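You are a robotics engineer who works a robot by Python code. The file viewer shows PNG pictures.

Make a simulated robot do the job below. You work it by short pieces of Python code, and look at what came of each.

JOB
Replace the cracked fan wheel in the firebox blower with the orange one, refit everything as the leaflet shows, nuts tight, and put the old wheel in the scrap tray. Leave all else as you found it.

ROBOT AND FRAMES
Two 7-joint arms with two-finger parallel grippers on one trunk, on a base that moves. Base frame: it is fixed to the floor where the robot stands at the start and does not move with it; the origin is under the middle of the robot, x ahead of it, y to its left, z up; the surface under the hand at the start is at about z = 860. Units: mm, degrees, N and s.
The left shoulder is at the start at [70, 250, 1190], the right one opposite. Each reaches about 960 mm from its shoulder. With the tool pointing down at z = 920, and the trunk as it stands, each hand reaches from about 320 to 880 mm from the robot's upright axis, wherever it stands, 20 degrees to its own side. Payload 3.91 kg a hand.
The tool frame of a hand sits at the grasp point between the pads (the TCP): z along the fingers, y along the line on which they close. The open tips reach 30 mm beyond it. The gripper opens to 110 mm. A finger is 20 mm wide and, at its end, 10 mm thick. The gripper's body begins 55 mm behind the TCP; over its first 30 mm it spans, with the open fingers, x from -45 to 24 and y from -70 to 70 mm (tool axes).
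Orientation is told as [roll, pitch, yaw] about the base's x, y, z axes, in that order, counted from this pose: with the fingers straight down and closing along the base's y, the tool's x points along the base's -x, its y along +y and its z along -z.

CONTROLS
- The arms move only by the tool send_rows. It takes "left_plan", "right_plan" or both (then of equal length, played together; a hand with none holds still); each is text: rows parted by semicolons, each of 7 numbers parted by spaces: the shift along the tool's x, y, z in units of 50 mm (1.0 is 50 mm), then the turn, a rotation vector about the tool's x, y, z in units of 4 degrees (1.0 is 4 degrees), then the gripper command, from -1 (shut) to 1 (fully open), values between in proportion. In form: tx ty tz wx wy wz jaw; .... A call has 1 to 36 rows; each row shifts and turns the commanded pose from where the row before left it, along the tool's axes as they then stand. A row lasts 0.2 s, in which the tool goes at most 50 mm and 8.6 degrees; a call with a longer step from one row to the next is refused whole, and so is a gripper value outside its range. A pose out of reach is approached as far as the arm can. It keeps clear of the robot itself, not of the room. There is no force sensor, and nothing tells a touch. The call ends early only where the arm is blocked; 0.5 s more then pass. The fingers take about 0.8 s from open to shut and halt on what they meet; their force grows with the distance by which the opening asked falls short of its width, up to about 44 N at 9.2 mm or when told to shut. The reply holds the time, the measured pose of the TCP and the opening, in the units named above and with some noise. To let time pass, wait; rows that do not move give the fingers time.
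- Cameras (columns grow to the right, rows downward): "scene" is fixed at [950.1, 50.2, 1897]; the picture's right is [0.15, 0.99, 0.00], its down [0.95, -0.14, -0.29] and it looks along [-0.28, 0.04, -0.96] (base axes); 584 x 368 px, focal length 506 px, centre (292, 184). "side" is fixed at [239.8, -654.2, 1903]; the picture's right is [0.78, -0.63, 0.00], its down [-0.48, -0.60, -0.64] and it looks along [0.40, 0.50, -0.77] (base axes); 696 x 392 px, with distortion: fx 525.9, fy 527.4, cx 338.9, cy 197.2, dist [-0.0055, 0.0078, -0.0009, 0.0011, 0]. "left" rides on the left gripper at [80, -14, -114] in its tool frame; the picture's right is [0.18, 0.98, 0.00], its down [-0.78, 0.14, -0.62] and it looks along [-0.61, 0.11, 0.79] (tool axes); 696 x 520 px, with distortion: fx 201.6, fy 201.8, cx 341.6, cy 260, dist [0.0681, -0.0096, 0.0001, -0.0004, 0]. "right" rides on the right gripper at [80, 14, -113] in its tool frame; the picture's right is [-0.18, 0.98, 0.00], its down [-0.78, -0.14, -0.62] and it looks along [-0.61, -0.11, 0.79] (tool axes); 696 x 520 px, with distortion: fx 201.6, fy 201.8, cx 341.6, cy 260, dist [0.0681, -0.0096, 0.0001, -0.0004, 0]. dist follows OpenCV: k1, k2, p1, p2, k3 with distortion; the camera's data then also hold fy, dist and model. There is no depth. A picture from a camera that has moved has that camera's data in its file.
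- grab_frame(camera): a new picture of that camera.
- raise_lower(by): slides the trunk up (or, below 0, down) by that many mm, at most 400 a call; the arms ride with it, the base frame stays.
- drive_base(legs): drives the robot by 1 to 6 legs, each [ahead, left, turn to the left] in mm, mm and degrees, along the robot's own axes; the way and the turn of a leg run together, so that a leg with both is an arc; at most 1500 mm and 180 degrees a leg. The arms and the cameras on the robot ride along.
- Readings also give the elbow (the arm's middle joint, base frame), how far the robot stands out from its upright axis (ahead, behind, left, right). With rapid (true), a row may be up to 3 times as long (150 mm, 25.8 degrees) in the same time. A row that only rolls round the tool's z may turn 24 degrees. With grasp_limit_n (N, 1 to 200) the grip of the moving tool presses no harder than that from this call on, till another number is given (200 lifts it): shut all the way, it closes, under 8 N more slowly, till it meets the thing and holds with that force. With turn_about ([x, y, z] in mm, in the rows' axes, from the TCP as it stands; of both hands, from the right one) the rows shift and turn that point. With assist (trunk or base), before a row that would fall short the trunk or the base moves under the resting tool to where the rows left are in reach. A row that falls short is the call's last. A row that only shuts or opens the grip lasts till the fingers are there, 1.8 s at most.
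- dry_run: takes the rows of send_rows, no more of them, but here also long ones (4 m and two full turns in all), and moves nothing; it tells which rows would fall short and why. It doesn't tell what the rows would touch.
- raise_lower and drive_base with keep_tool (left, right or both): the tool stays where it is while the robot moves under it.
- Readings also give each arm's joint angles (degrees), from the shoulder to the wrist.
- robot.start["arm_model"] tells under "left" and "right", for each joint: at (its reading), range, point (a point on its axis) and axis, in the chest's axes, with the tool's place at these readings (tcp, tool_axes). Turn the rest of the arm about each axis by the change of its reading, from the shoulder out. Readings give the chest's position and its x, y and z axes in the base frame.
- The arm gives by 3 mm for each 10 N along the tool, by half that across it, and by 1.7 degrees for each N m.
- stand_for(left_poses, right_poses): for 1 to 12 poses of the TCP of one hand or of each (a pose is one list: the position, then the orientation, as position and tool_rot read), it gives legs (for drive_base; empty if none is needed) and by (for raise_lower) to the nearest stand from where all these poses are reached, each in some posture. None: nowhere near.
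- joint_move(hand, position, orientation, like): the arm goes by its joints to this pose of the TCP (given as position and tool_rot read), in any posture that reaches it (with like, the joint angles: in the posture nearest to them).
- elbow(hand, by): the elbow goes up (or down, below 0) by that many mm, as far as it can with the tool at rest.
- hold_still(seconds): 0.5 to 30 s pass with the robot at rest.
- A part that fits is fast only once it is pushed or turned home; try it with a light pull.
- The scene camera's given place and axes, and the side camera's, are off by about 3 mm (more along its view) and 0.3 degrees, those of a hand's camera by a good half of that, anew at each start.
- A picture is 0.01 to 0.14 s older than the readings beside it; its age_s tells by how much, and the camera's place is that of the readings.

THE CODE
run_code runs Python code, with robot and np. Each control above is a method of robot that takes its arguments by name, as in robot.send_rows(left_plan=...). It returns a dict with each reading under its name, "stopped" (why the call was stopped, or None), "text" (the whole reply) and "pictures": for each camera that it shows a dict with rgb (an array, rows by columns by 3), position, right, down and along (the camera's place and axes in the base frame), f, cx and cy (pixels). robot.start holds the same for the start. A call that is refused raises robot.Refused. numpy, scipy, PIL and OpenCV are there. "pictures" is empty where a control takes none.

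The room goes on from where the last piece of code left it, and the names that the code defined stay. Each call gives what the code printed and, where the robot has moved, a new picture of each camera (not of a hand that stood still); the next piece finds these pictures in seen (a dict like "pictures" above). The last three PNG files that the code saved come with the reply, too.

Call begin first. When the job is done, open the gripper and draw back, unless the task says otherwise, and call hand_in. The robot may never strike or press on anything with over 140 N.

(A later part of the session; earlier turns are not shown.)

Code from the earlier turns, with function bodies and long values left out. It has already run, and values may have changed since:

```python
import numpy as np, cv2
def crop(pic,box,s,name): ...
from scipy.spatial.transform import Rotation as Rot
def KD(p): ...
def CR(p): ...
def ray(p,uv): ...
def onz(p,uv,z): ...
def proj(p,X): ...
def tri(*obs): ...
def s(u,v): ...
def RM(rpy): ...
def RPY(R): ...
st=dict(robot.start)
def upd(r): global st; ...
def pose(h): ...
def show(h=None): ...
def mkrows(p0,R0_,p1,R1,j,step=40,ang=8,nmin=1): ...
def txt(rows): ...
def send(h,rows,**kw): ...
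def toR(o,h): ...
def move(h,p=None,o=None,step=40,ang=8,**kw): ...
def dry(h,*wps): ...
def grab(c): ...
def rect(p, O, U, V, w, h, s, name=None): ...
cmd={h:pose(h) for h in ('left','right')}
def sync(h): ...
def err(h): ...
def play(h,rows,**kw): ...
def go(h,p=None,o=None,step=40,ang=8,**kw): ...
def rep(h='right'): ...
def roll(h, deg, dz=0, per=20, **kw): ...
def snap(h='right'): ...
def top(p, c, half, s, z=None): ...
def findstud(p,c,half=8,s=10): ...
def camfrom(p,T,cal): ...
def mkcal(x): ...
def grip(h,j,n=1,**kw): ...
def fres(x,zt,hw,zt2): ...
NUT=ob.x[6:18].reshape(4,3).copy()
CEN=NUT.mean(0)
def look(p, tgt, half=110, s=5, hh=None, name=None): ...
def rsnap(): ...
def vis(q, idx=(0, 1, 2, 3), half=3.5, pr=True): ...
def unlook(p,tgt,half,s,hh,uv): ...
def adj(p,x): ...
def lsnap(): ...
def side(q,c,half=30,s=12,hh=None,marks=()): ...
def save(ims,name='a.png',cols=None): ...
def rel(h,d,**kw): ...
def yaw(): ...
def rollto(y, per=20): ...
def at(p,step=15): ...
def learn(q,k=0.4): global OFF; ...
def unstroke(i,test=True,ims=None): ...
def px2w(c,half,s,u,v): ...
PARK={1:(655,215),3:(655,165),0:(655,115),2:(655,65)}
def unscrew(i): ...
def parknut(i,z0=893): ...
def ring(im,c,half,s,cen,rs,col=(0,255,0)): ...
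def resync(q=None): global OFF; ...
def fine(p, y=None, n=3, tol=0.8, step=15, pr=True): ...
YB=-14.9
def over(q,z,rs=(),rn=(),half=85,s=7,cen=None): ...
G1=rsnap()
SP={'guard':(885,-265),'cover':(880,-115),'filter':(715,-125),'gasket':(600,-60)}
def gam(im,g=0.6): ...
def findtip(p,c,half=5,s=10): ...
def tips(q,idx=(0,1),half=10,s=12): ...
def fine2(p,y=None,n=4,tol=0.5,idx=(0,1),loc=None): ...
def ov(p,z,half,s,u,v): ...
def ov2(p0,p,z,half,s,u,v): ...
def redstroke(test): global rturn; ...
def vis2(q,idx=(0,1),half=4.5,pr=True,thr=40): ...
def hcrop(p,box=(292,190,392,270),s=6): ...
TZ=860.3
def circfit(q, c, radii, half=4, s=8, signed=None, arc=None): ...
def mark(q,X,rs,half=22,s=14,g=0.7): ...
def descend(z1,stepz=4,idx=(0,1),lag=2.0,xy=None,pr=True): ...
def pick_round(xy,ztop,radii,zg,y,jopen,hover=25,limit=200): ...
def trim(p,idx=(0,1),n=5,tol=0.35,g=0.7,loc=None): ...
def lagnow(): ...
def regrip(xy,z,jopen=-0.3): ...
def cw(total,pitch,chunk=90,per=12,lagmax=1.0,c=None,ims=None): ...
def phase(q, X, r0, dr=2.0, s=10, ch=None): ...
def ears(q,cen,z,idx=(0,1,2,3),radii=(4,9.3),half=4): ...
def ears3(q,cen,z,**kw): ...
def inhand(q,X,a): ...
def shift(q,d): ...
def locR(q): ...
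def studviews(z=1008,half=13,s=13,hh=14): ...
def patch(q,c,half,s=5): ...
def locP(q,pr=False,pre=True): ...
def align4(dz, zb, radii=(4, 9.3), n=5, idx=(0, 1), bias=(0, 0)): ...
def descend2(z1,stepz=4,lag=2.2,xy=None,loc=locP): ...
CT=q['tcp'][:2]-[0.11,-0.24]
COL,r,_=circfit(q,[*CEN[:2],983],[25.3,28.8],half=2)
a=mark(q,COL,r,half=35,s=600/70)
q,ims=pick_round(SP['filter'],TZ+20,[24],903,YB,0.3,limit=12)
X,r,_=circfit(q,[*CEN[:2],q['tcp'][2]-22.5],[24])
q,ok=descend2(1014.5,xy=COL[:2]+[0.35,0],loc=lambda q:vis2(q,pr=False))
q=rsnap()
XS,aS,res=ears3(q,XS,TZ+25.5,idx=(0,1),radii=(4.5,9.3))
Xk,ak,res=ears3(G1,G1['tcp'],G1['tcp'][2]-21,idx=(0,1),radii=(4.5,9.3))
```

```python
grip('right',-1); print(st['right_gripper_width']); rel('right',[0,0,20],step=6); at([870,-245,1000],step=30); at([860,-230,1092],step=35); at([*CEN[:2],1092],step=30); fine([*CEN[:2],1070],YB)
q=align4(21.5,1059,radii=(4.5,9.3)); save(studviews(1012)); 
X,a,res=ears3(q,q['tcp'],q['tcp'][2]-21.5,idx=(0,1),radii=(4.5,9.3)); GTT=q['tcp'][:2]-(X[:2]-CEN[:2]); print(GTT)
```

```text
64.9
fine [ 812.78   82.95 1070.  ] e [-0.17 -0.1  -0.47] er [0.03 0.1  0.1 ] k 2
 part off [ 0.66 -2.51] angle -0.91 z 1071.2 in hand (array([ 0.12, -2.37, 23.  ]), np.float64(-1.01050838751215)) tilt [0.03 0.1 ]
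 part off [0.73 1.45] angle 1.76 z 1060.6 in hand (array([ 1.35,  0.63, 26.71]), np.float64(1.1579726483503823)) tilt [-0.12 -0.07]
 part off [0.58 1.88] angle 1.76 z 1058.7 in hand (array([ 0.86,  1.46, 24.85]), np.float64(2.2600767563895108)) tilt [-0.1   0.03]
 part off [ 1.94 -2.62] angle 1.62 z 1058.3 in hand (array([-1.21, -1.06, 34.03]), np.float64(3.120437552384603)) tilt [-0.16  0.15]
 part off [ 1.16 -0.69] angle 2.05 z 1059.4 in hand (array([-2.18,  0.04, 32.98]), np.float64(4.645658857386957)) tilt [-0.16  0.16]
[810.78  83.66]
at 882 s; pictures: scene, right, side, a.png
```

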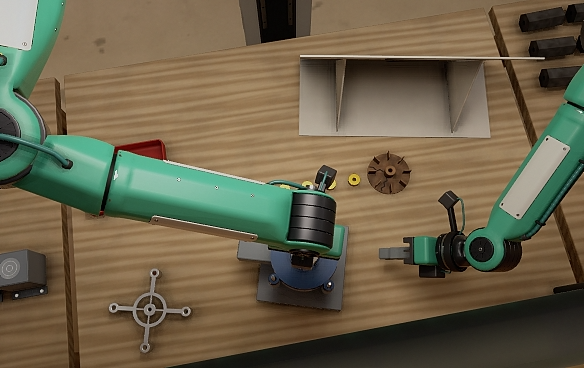

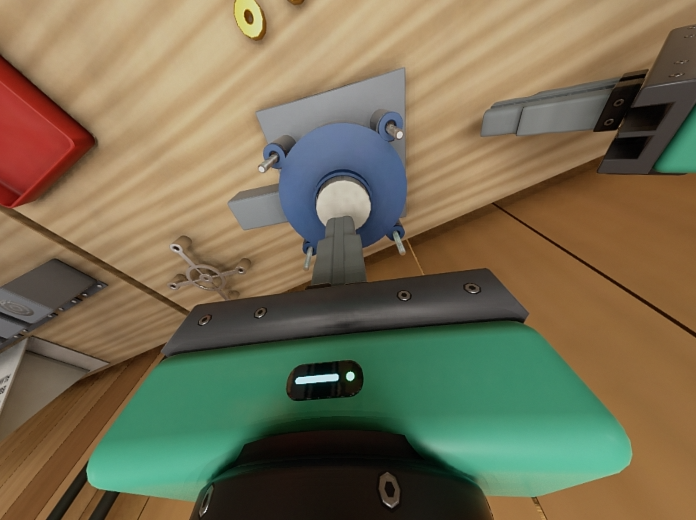

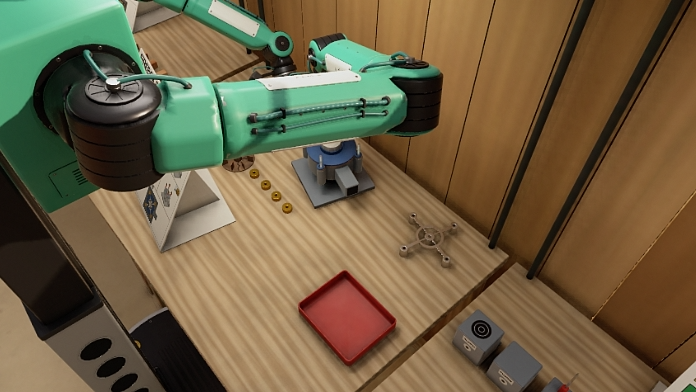

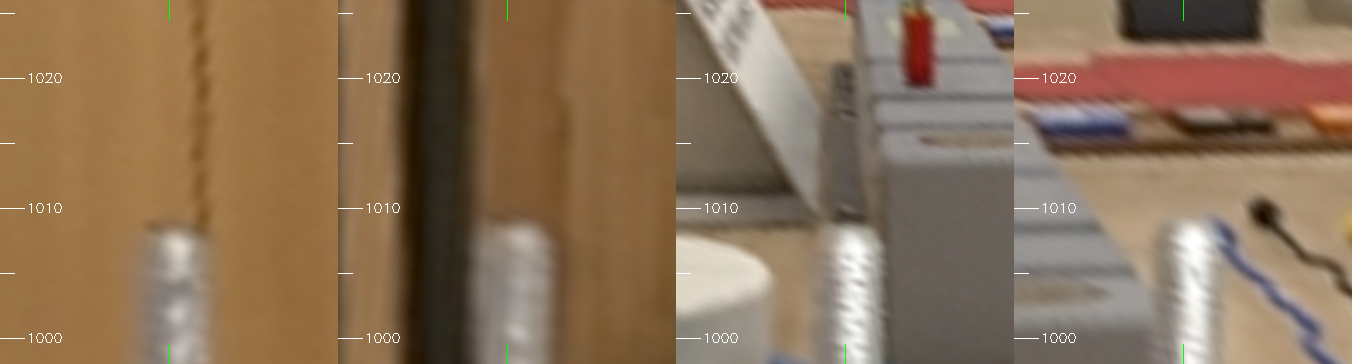

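```python
print(st['right_gripper_width']); S=seen['scene']; print(onz(S,(150,309),886)); crop(S,(95,255,205,365),7,'b.png'); crop(seen['side'],(385,200,475,280),9,'c.png')
grip('right',0.5); resync(); go('right',[*CEN[:2],1085],[0,0,YB]); at([850,-225,1085],step=40); q=fine([850,-228,990],YB,step=30); GD=q
save([gam(top(q,[850,-228,886],100,6),0.8)])
```

```text
0.0
[ 860.5  -215.64  886.  ]
fine [ 850. -228.  990.] e [-0.01 -0.16  0.24] er [ 0.1  -0.03 -0.2 ] k 1
at 889 s; pictures: scene, right, side, b.png, c.png, a.png
```

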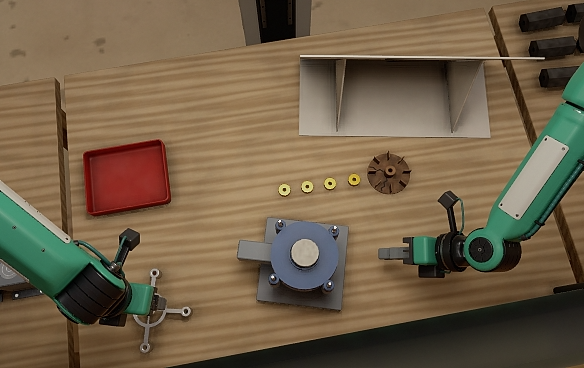

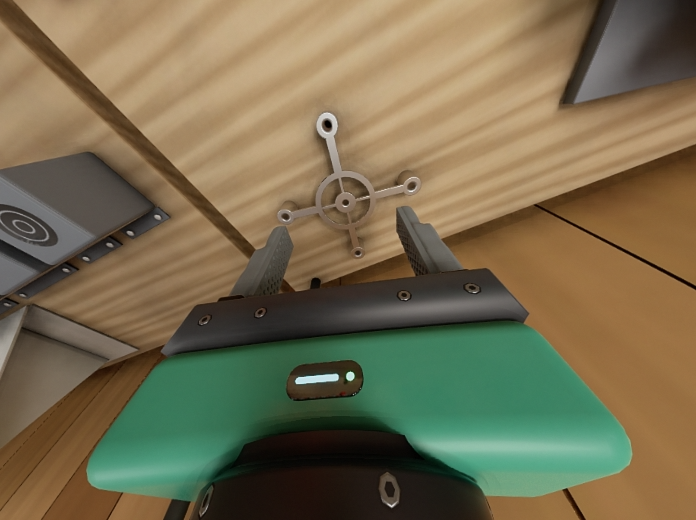

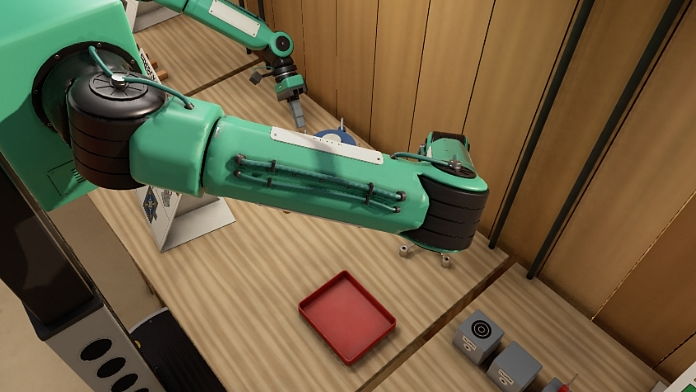

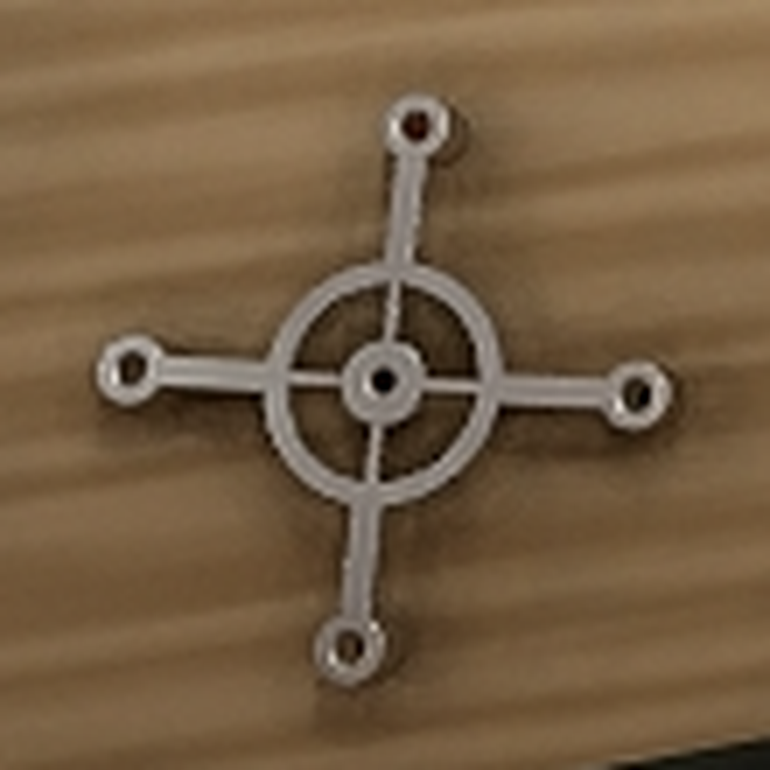

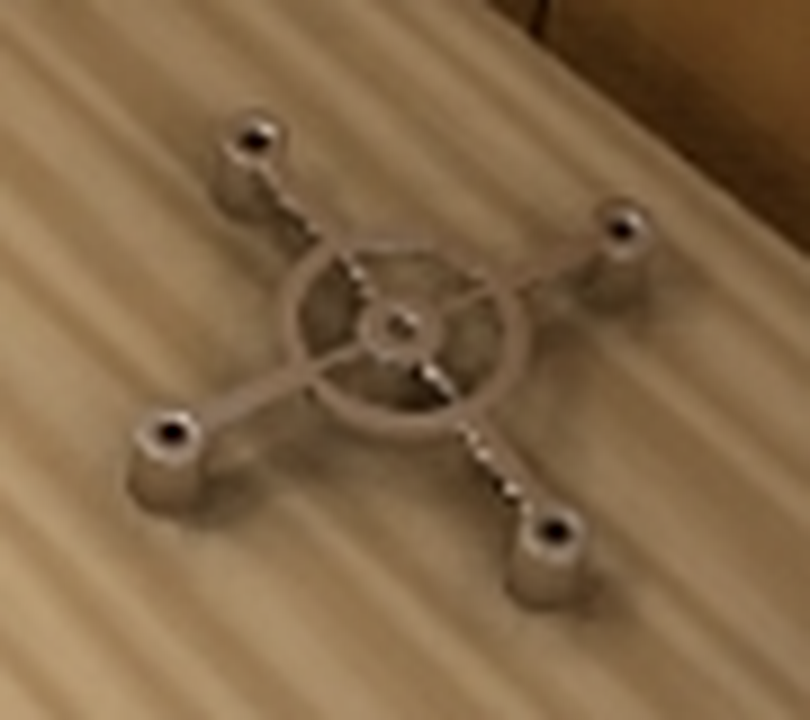

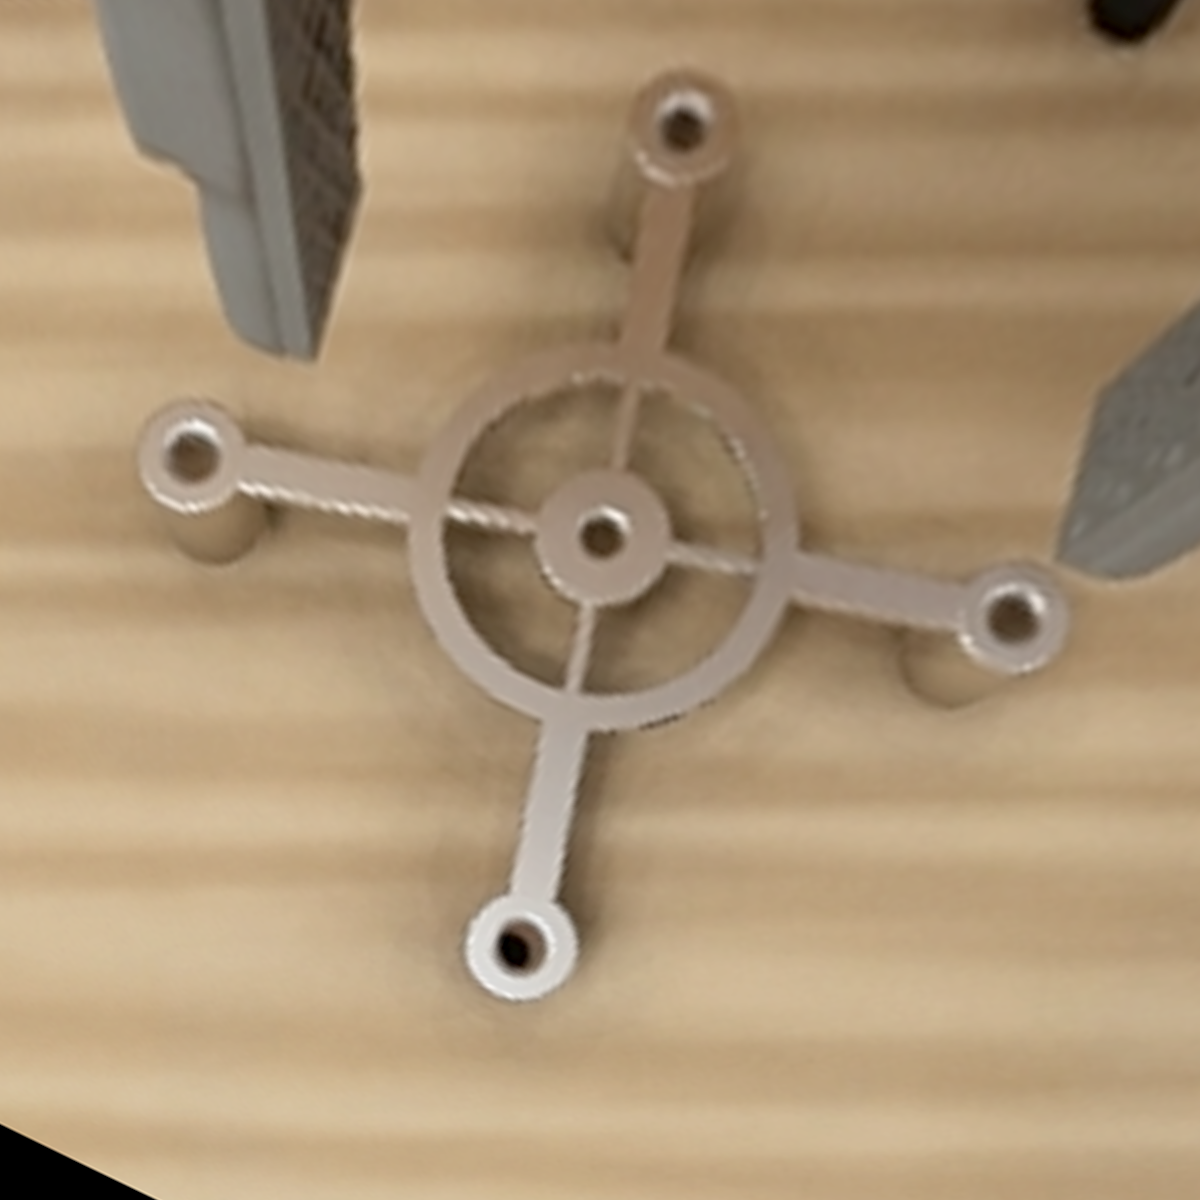

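```python
def earsR(q,cen,z,rot,idx=(0,1),radii=(4.5,9.3),half=4):
    Rz=Rot.from_euler('z',rot,degrees=True).as_matrix()[:2,:2]; A=[];B=[]
    for i in idx:
        a=NUT[i,:2]-CEN[:2]; X,r,sc=circfit(q,[*(Rz@a+np.array(cen[:2])),z],list(radii),half=half); A.append(a);B.append(X[:2])
    A=np.array(A);B=np.array(B);a=(A-A.mean(0))@[1,1j];b=(B-B.mean(0))@[1,1j];k=(b*a.conj()).sum()/(a*a.conj()).sum()
    cz=B.mean(0)@[1,1j]-k*(A.mean(0)@[1,1j]); c=np.array([cz.real,cz.imag]); o=q['position']; s_=abs(k)
    return np.array([*(o[:2]+(c-o[:2])/s_),o[2]-(o[2]-z)/s_]),np.degrees(np.angle(k))
XS,aS=earsR(GD,(860.7,-228.5),TZ+25.3,-41,idx=(0,1,2,3)); print(XS,aS); YG=YB+aS
q=fine([*XS[:2],935],YG); XS,aS=earsR(q,XS,TZ+25.3,aS); print(XS,aS); YG=YB+aS
go('right',cmd['right'][0]+np.array([XS[0],XS[1],896.5])-q['tcp'],[0,0,YG],step=10); q=rsnap(); XS,aS=earsR(q,XS,TZ+25.3,aS); print(inhand(q,XS,aS),q['tcp'])
def gcheck(tag,dz=11.5):
    q=rsnap(); w=st['right_gripper_width']
    if not 62<w<68: print(tag,'LOST',w); raise RuntimeError('lost')
    X,a=earsR(q,q['tcp'],q['tcp'][2]-dz,RPY(q['R'])[2]-YB); ih=inhand(q,X,a); print(tag,'w',w,'in hand',ih[0],'%.2f'%ih[1]); return q
grip('right',-1,grasp_limit_n=25); ims=[gcheck('grip')['rgb']]
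rel('right',[0,0,6],step=3); gcheck('lift'); upd(robot.hold_still(seconds=5)); gcheck('5 s')
for k in range(2):
    rel('right',[-25,25,10],step=15); rel('right',[25,-25,-10],step=15); q=gcheck('to and fro')
save([ims[0][100:300,200:480],q['rgb'][100:300,200:480]],'a.png')
```

```text
[ 860.35 -228.32  885.79] -41.262608952101736
fine [ 860.35 -228.32  935.  ] e [0.44 0.65 0.02] er [ 0.14 -0.03 -0.04] k 2
[ 860.94 -227.47  884.13] -41.11452711231178
(array([-0.48, -0.39, 12.38]), np.float64(0.17381913611151845)) [ 860.99 -227.44  896.05]
grip w 65.4 in hand [-0.28 -0.07 12.59] -0.14
lift w 65.4 in hand [-0.23 -0.12 12.65] -0.19
5 s w 65.4 in hand [-0.18 -0.15 12.55] -0.22
to and fro w 65.4 in hand [-0.29 -0.11 12.42] -0.13
to and fro w 65.4 in hand [-0.22 -0.17 12.55] -0.22
at 904 s; pictures: scene, right, side, a.png
```

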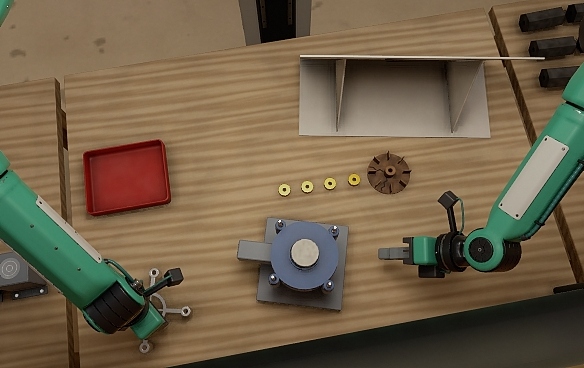

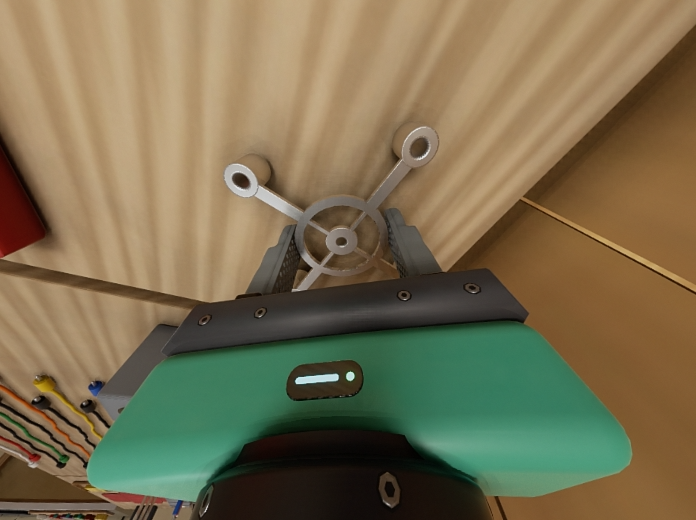

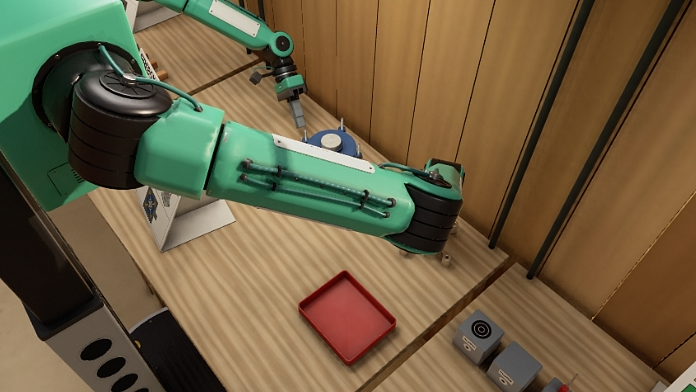

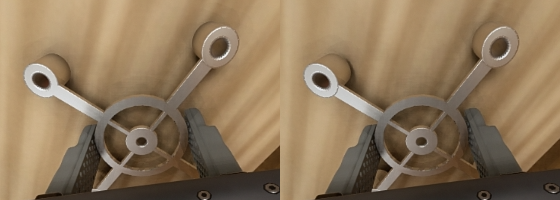

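```python
go('right',[825,-170,912],[0,0,YB],step=10,ang=4); gcheck('turned',12.5)
for z in (965,1015,1066):
    go('right',[825,-170,z],step=10); gcheck('z%d'%z,12.5)
for y in (-90,0,CEN[1]):
    go('right',[CEN[0],y,1066],step=10); gcheck('y%d'%y,12.5)
q=align4(12.5,1049.5,radii=(4.5,9.3)); save(studviews(1012))
X,a,res=ears3(q,q['tcp'],q['tcp'][2]-12.5,idx=(0,1),radii=(4.5,9.3)); GTT=q['tcp'][:2]-(X[:2]-CEN[:2]); print(GTT,st['right_gripper_width'])
```

```text
turned w 65.4 in hand [-0.19  0.09 12.4 ] -0.17
z965 w 65.4 in hand [-0.13  0.01 12.26] -0.21
z1015 w 65.4 in hand [-0.16  0.06 12.02] -0.18
z1066 w 65.4 in hand [-0.15  0.14 12.14] -0.19
y-90 w 65.4 in hand [-0.12  0.05 11.96] -0.29
y0 w 65.4 in hand [-0.21 -0.01 12.26] -0.21
y82 w 65.4 in hand [-0.21 -0.01 12.26] -0.21
 part off [2.48 0.24] angle -0.08 z 1067.6 in hand (array([-0.21,  0.06, 12.2 ]), np.float64(-0.18239533867714464)) tilt [-0.09  0.44]
 part off [-0.51 -0.1 ] angle -0.24 z 1048.3 in hand (array([-0.16, -0.04, 12.49]), np.float64(-0.2400772413248511)) tilt [-0.32 -0.02]
 part off [0.09 0.24] angle -0.30 z 1048.8 in hand (array([-0.19,  0.03, 12.46]), np.float64(-0.2962737954170791)) tilt [0.12 0.07]
[812.6   82.94] 65.4
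at 922 s; pictures: scene, right, side, a.png
```

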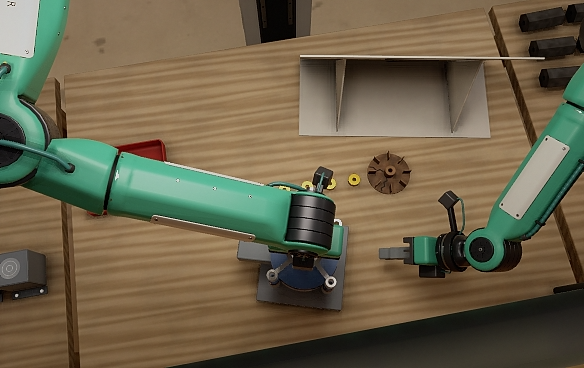

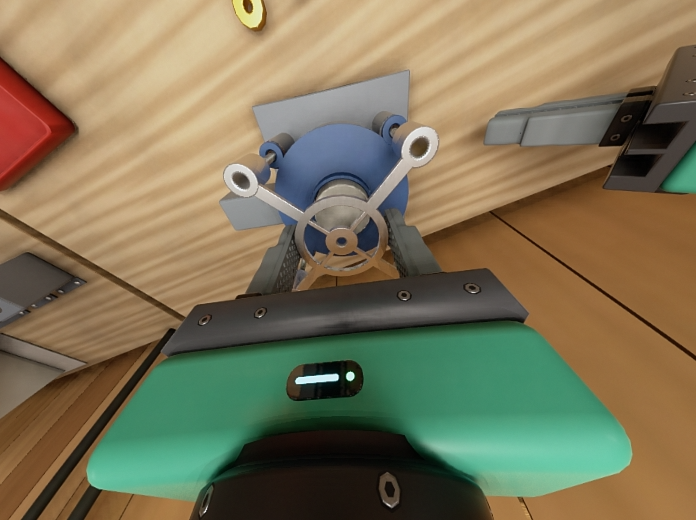

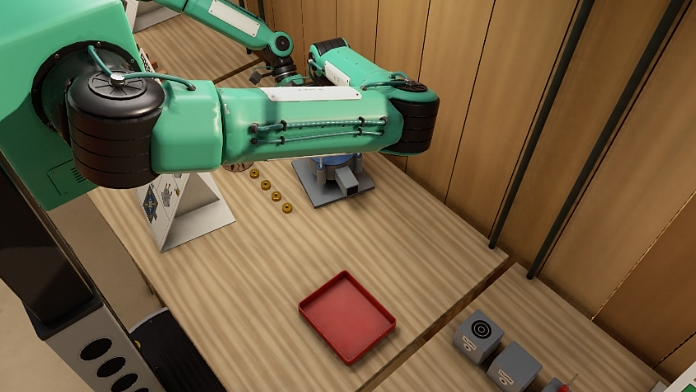

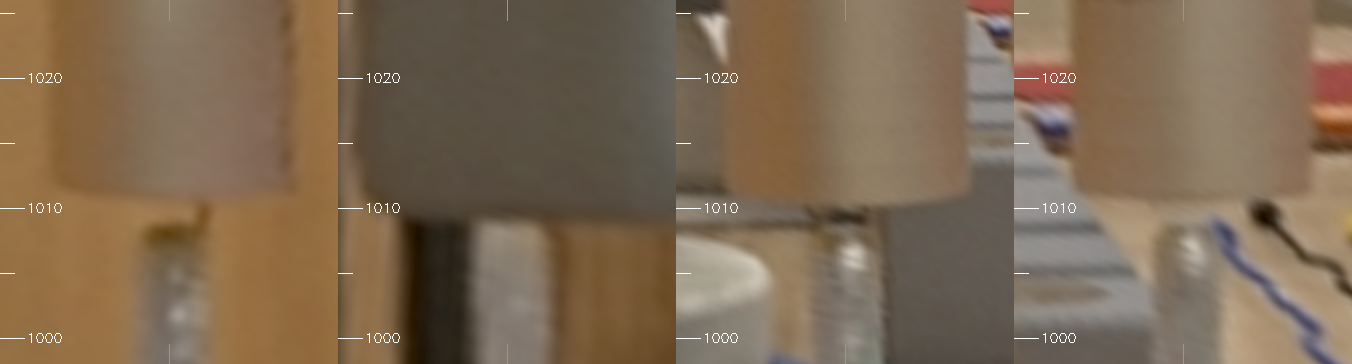

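```python
q,ok=descend2(1037,xy=GTT); gcheck('on',12.5); a=studviews(1003)
if ok: q,ok=descend2(1009.6,stepz=6,xy=GTT); gcheck('down',12.5)
if ok:
    grip('right',0.5,grasp_limit_n=200); rel('right',[0,0,45],step=8); GF=locP(rsnap())
save(a,'b.png'); save([side(lsnap(),[*CEN[:2],985],100,7,45)])
```

```text
aim 1044.8 [ 813.21   82.47 1045.83] [  0.1   0.1 -14.9] 65.4
aim 1040.8 [ 813.85   83.12 1041.39] [  0.1   0.1 -14.9] 65.4
aim 1037.0 [ 812.71   82.22 1038.75] [  0.1   0.1 -14.9] 65.4
on w 65.4 in hand [-0.19  0.03 12.46] -0.30
aim 1032.8 [ 812.76   81.97 1032.2 ] [  0.1   0.1 -14.9] 65.4
aim 1026.8 [ 813.02   82.32 1026.65] [  0.1   0.1 -14.9] 65.4
aim 1020.8 [ 812.12   83.21 1020.09] [  0.1   0.1 -14.9] 65.4
aim 1014.8 [ 811.89   82.99 1014.01] [  0.1   0.1 -14.9] 65.4
aim 1009.6 [ 812.1    83.79 1010.27] [ -0.1   0.  -14.9] 65.4
down w 65.4 in hand [-0.25  0.04 12.49] -0.24
at 933 s; pictures: scene, right, side, b.png, a.png
```

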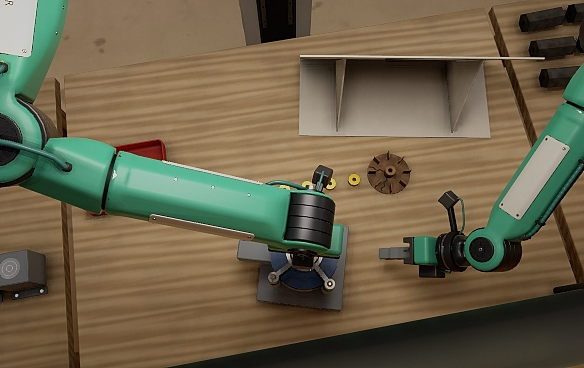

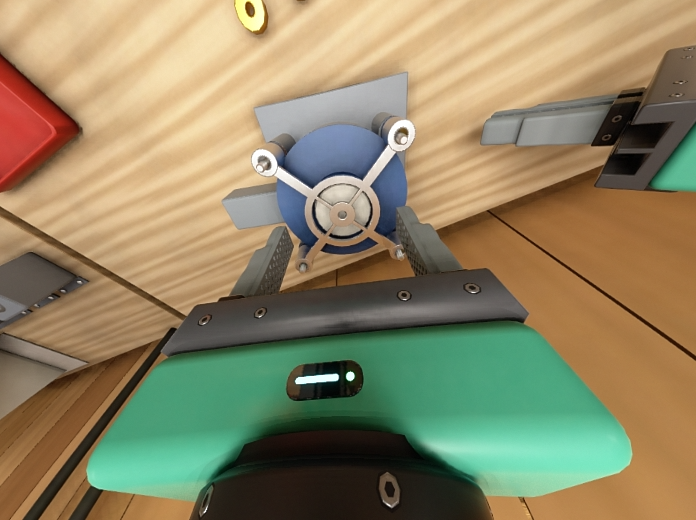

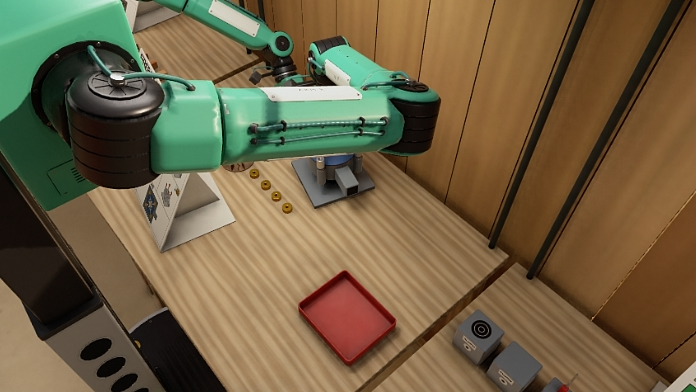

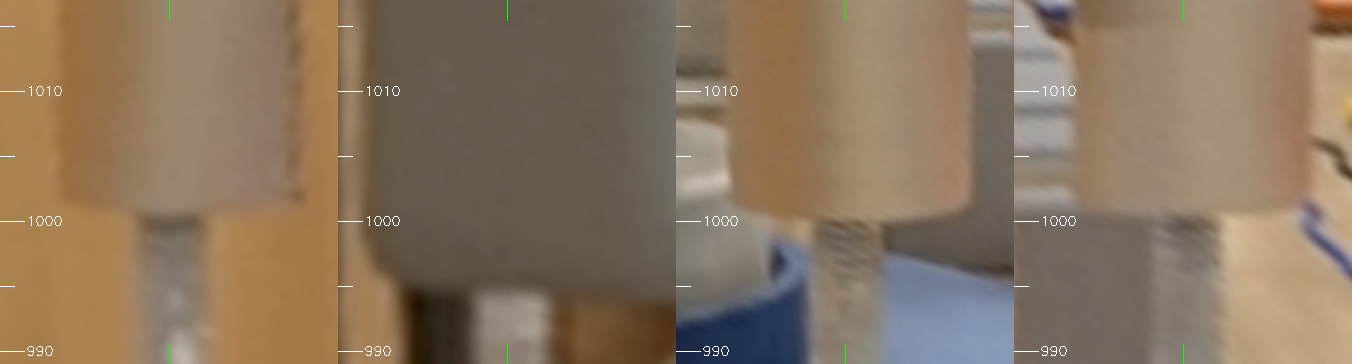

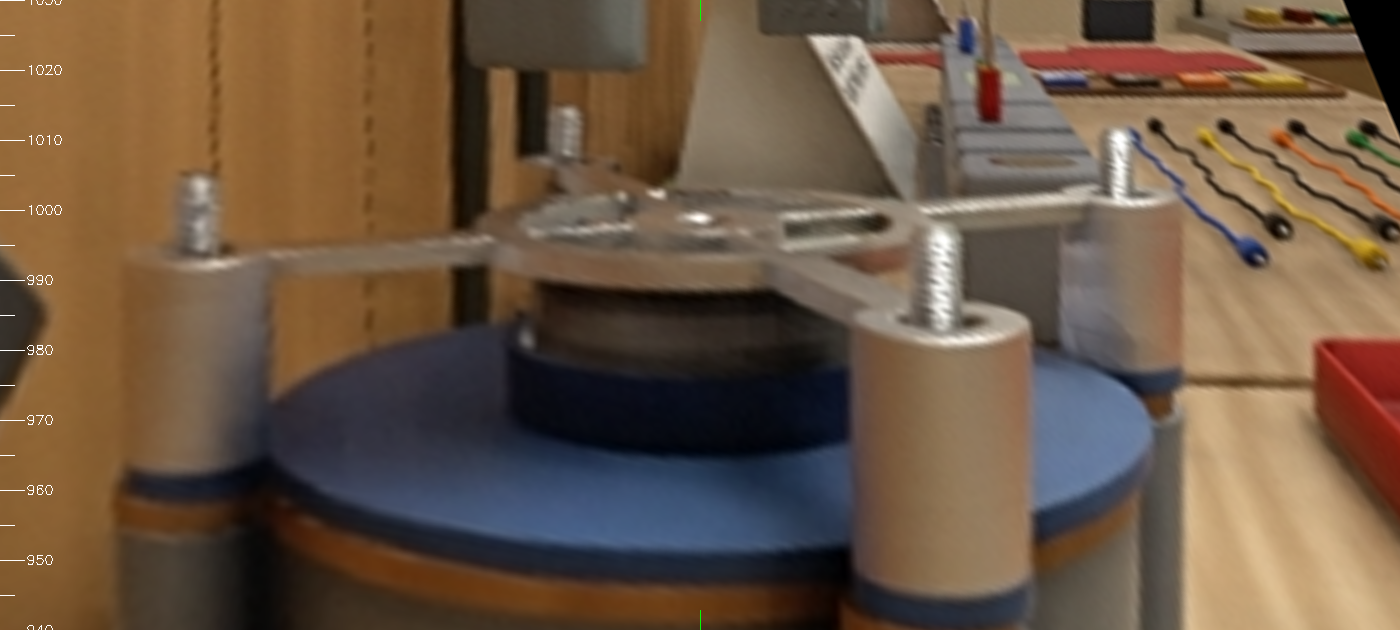

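```python
GC,r,_=circfit(GF,[*CEN[:2],998.5],[11,26.3,32.3],half=2); print('guard centre',GC,r); GR=r
def locG(q):
    q=shift(q,np.array([0,0,1.4])); X,r,_=circfit(q,GC,list(GR),half=3); return shift(q,GC-X)
LOC={0:locP,1:locP,2:locG,3:locG}
def held(lo=23,hi=26.5):
    w=st['right_gripper_width']
    if not lo<w<hi: raise RuntimeError('width %s'%w)
def nutviews(i,q,dz):
    c=[*NUT[i,:2],1008]; a=gam(side(lsnap(),c,20,16,20),0.8)
    b=gam(top(q,[*NUT[i,:2],998],20,16),0.7); b=ring(b,[*NUT[i,:2],998],20,16,NUT[i],[9.5])
    return [a,b]
def fetch(i):
    p=cmd['right'][0]; at([p[0],p[1],1075],step=30); resync(); go('right',None,[0,0,round((yaw()-15)/30)*30+15]); rollto(105); at([*PARK[i],1075],step=40)
    q,ims=pick_round(PARK[i],TZ+12,[3.8,12.4],892.8,105,-0.25); held(); dz=q['tcp'][2]-(TZ+12)
    rel('right',[0,0,20],step=8); at([*PARK[i],1075],step=25); held(); rollto(345,per=15); held(); at([*NUT[i,:2],1075],step=25); held()
    fine([*NUT[i,:2],1056],-15); q=LOC[i](rsnap()); X,r,_=circfit(q,[*q['tcp'][:2],q['tcp'][2]-dz],[3.8,12.4]); off=(X-q['tcp'])[:2]; print('dz',dz,'nut offset',off,r)
    T=NUT[i,:2]-off; q=trim([*T,1011.5+12+dz],loc=LOC[i],n=6); save(nutviews(i,q,dz)); return T,dz
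T,dzn=fetch(1)
```

```text
guard centre [812.58  83.85 998.5 ] [11.3, 26.6, 32.599999999999994]
fine [655.  215.  917.8] e [ 1.03 -0.52 -0.61] er [ 0.08 -0.29 -0.1 ] k 2
 seen [655.  215.5 872.3] [3.8, 12.4]
 offset [ -0.13   0.57 -21.39] [654.53 215.53 893.69]
 in hand [-0.58  0.14 21.26] [3.8, 12.1] w 24.2 [654.42 215.51 893.56]
Traceback (most recent call last):
  File "code86", line 19, in <module>
    T,dzn=fetch(1)
          ~~~~~^^^
  File "code86", line 16, in fetch
    rel('right',[0,0,20],step=8); at([*PARK[i],1075],step=25); held(); rollto(345,per=15); held(); at([*NUT[i,:2],1075],step=25); held()
                                                               ~~~~^^
  File "code86", line 8, in held
    if not lo<w<hi: raise RuntimeError('width %s'%w)
                    ^^^^^^^^^^^^^^^^^^^^^^^^^^^^^^^^
RuntimeError: width 0.2
at 947 s; pictures: scene, right, side
```

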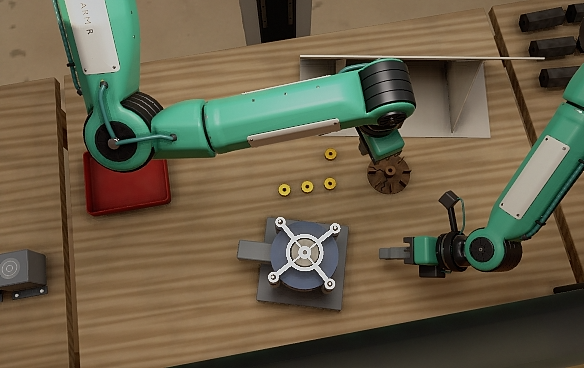

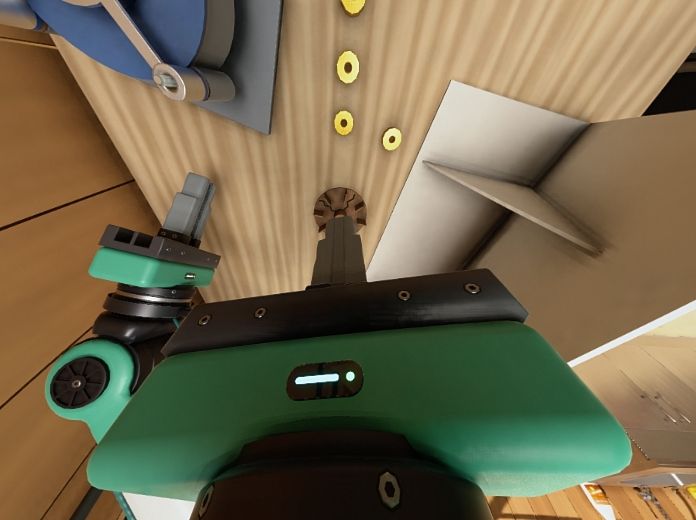

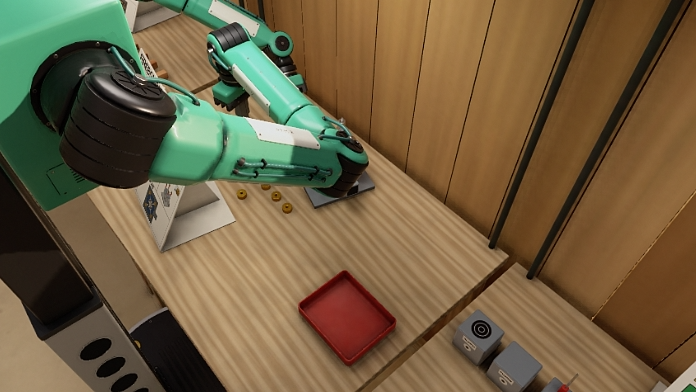

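```python
q=rsnap(); X=onz(q,(391,139),TZ+12); print(X); print('stand plate',onz(q,(452,81),TZ+3),onz(q,(366,275),TZ+3),'gusset foot',onz(q,(423,161),TZ+3))
grip('right',-0.25,grasp_limit_n=20); resync(); at([640,175,1075]); rollto(180); at([X[0]+5,X[1],1075]); show('right'); at([X[0]+5,X[1],990],step=20); show('right')
q=rsnap(); X,r,_=circfit(q,[X[0],X[1],TZ+12],[3.8,12.4],half=6); print(X,r,'phase',phase(q,X,12.4,1.5))
X2,r2,_=circfit(q,[*PARK[3],TZ+12],[3.8,12.4],half=6); print(X2,'phase',phase(q,X2,12.4,1.5))
save([gam(top(q,X,20,16),0.8),gam(top(q,X2,20,16),0.8)]); DN=X
```

```text
[592.9 176.5 872.3]
stand plate [535.49 118.13 863.3 ] [584.15 426.11 863.3 ] gusset foot [539.04 200.41 863.3 ]
right [598.8, 174.8, 1074.7] [0.0, 0.3, 179.9] w 41.4 q [60.5, 10.5, -96.4, 112.8, -121.7, 91.1, 103.7] el [664.3, -191.1, 1271.7] t 951.3
right [599.5, 174.1, 989.6] [0.1, 0.3, 179.9] w 41.4 q [54.6, 10.4, -101.4, 104.3, -128.9, 83.7, 100.0] el [641.3, -190.1, 1236.4] t 952.8
[590.3 176.5 872.3] [3.8, 12.4] phase 28.200636387150187
[655.  164.3 872.3] phase 23.454362564315897
at 953 s; pictures: scene, right, side, a.png
```

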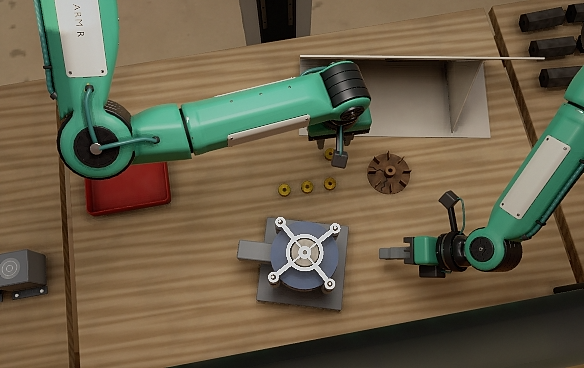

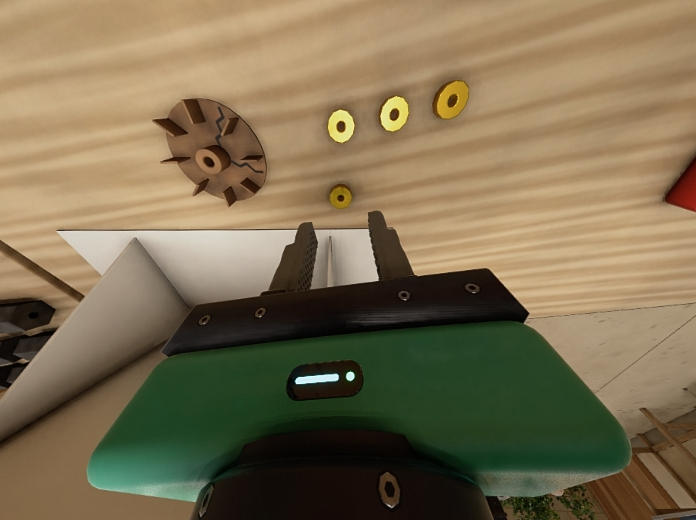

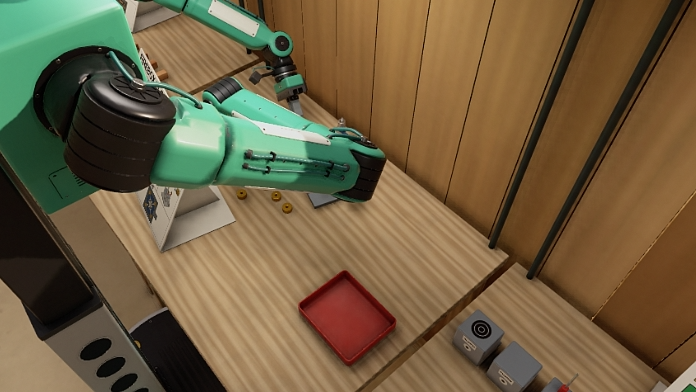

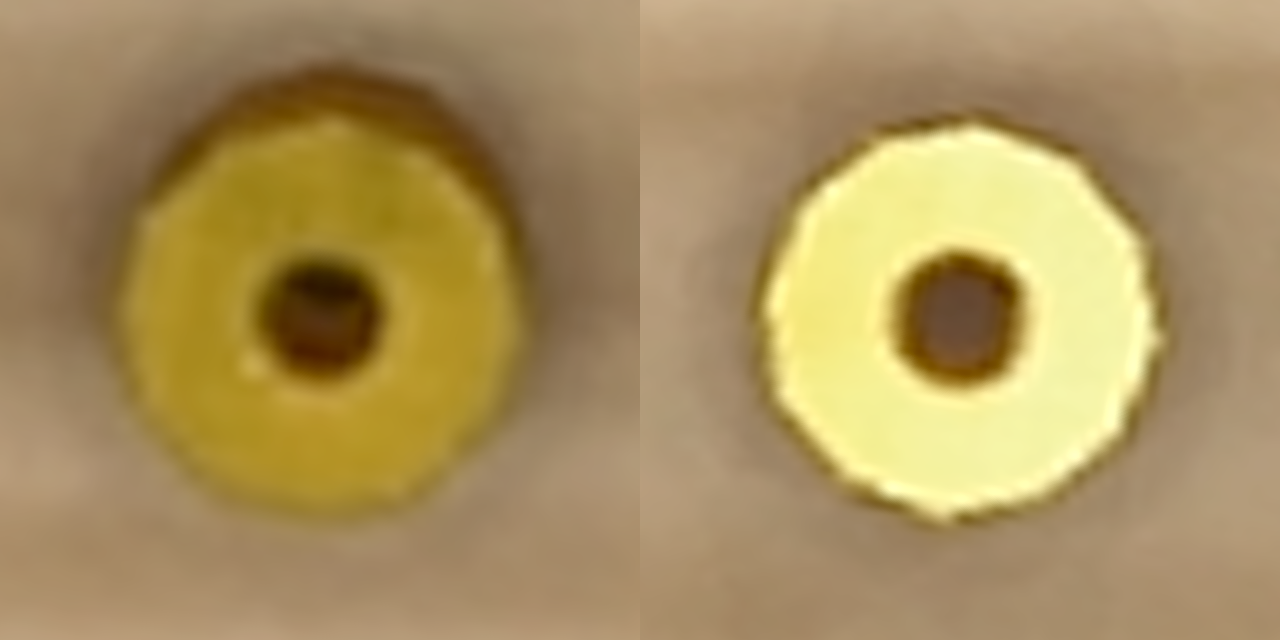

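```python
def nutcheck(tag,dz):
    q=rsnap(); held(); X,r,_=circfit(q,[*q['tcp'][:2],q['tcp'][2]-dz],[3.8,12.4],half=3); ih=q['R'].T@(X-q['tcp']); print(tag,'w',st['right_gripper_width'],'in hand',ih[:2],r); return q,X
def picknut(xy,y0):
    grip('right',-0.25,grasp_limit_n=20); at([*xy,960],step=25); q=fine([*xy,925],y0); X,r,_=circfit(q,[*xy,TZ+12],[3.8,12.4]); ph=phase(q,X,12.4,1.5)
    y=y0+((ph+15-y0+15)%30-15); print('phase %.1f yaw %.1f'%(ph,y))
    go('right',cmd['right'][0]+np.array([X[0],X[1],905])-q['tcp'],[0,0,y],step=8); q=rsnap(); X,r,_=circfit(q,X,[3.8,12.4])
    rel('right',np.array([X[0],X[1],892.3])-q['tcp'],step=6); q=rsnap(); X,r,_=circfit(q,X,[3.8,12.4]); d=X-q['tcp']; print(' offset',d,'phase %.1f'%phase(q,X,12.4,1.5))
    if np.abs(d[:2]).max()>0.8: rel('right',[0.7*d[0],0.7*d[1],0])
    grip('right',-1); q=rsnap(); dz=q['tcp'][2]-TZ-12; nutcheck('grip dz %.1f'%dz,dz)
    rel('right',[0,0,6],step=3); upd(robot.hold_still(seconds=2)); nutcheck('lift',dz); return dz
rollto(163.2); dzn=picknut(DN[:2],163.2); show('right')
rel('right',[0,0,15],step=6); rel('right',[55,0,0],step=10); nutcheck('moved',dzn);
```

```text
fine [590.3 176.5 925. ] e [ 1.03 -0.59 -0.58] er [-0.12 -0.07 -0.  ] k 2
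phase 28.1 yaw 163.1
 offset [ -0.98  -0.26 -20.22] phase 0.6
grip dz 20.1 w 24.6 in hand [0.18 0.01] [4.1, 12.4]
lift w 24.6 in hand [0.17 0.11] [4.1, 12.4]
right [591.6, 177.4, 898.8] [0.0, 0.5, 163.3] w 24.6 q [46.1, 9.0, -103.1, 93.0, -136.5, 76.6, 111.9] el [601.1, -179.6, 1188.3] t 963.4
moved w 24.6 in hand [-0.34  0.56] [3.5, 11.8]
at 966 s; pictures: scene, right, side
```

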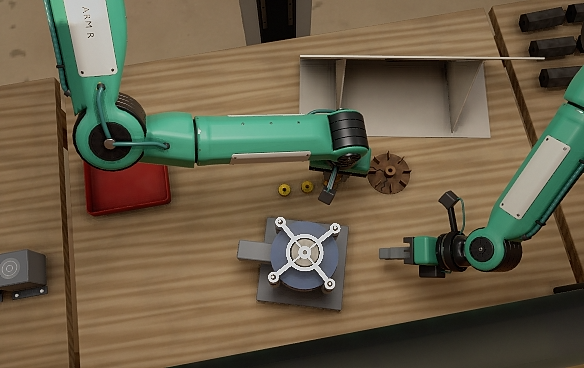

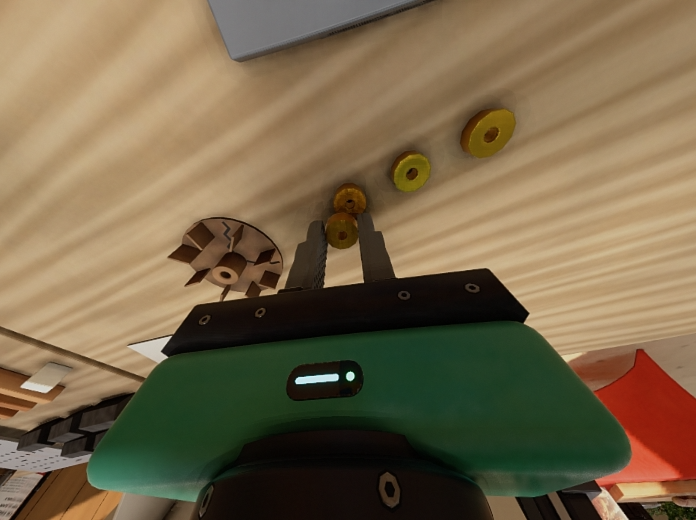

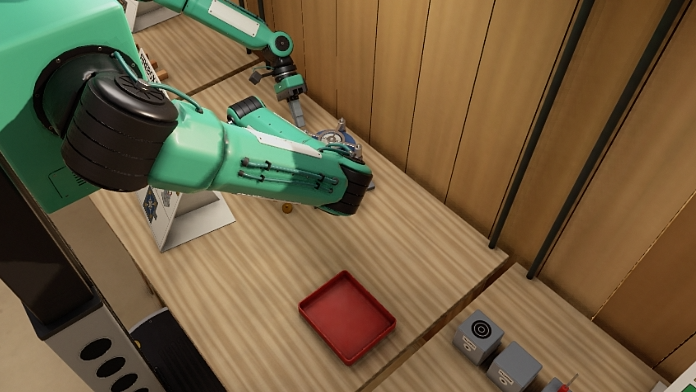

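```python
def bring(i,dz):
    p=cmd['right'][0].copy()
    for z in (960,1015,1066):
        go('right',[p[0],p[1],z],step=10); nutcheck('z%d'%z,dz)
    go('right',[*NUT[i,:2],1066],step=12); held(); rollto(345,per=10); nutcheck('over',dz)
    fine([*NUT[i,:2],1056],-15); q=LOC[i](rsnap()); X,r,_=circfit(q,[*q['tcp'][:2],q['tcp'][2]-dz],[3.8,12.4]); off=(X-q['tcp'])[:2]; print('dz',dz,'nut offset',off,r)
    T=NUT[i,:2]-off; q=trim([*T,1011.5+12+dz],loc=LOC[i],n=6); save(nutviews(i,q,dz)); return T
T=bring(1,dzn)
```

```text
z960 w 24.6 in hand [0.17 0.33] [3.8, 12.1]
z1015 w 24.6 in hand [0.14 0.26] [3.8, 12.1]
z1066 w 24.6 in hand [-0.37  0.31] [3.5, 11.8]
over w 24.6 in hand [0.38 0.17] [3.8, 12.4]
fine [ 777.89  143.14 1056.  ] e [ 0.1  -0.36  0.58] er [0.03 0.1  0.3 ] k 1
dz 20.073879079089693 nut offset [-0.4  0.2] [3.5, 12.4]
trim e [ 0.29  0.04 -0.17] k 5 [  0.    0.1 -14.7]
at 981 s; pictures: scene, right, side, a.png
```

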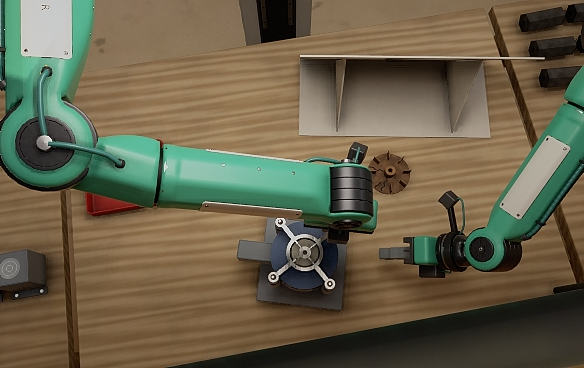

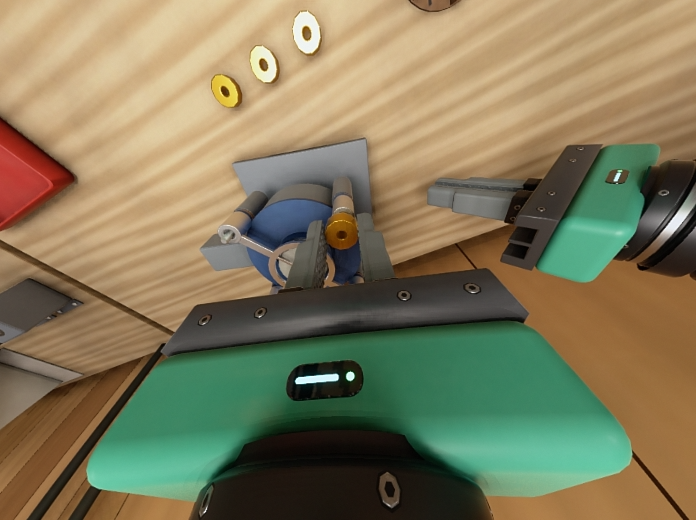

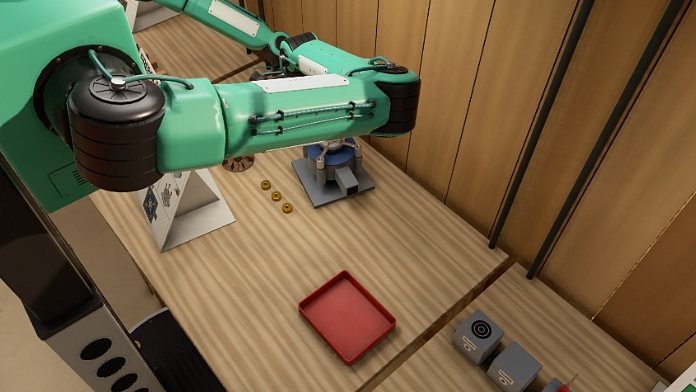

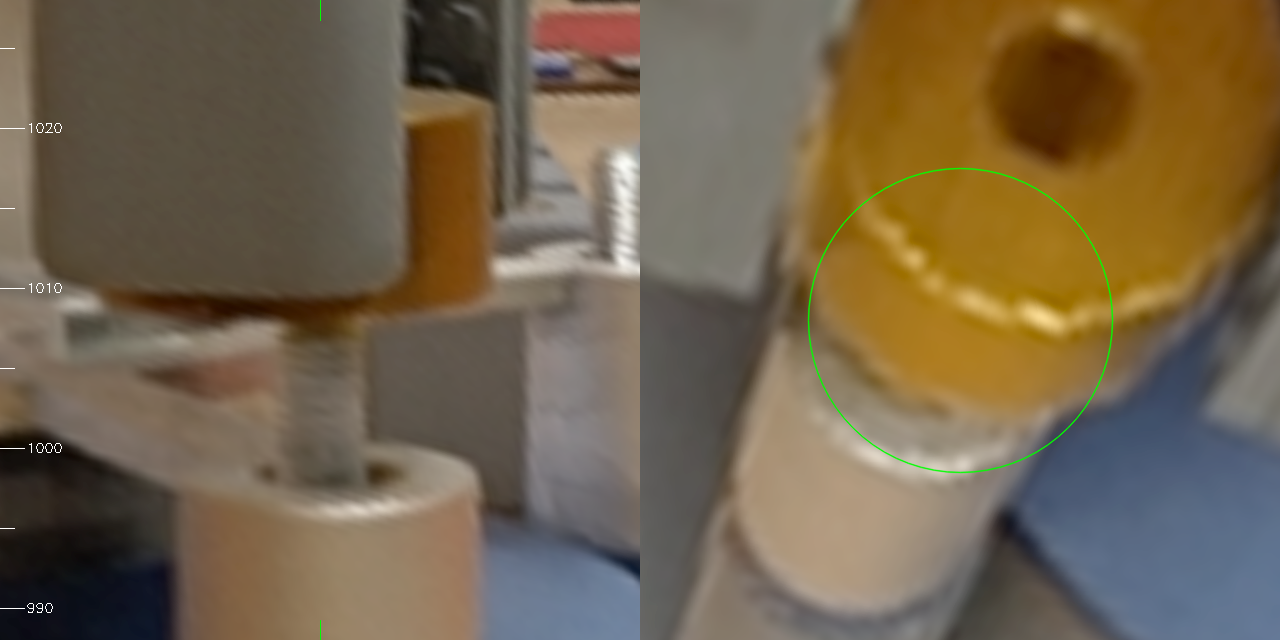

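```python
dzn+=1.5
q=locP(rsnap()); X,r,_=circfit(q,[*q['tcp'][:2],q['tcp'][2]-dzn],[3.8,12.4]); off=(X-q['tcp'])[:2]; T=NUT[1,:2]-off+[-0.3,0]; print(off,T)
q=trim([*T,1010.5+12+dzn],loc=locP,n=6); a=nutviews(1,q,dzn); save(a)
```

```text
[ 0.4 -0.1] [777.19 143.24]
trim e [ 0.12 -0.2   0.39] k 4 [  0.    0.1 -14.7]
at 982 s; pictures: scene, side, a.png
```

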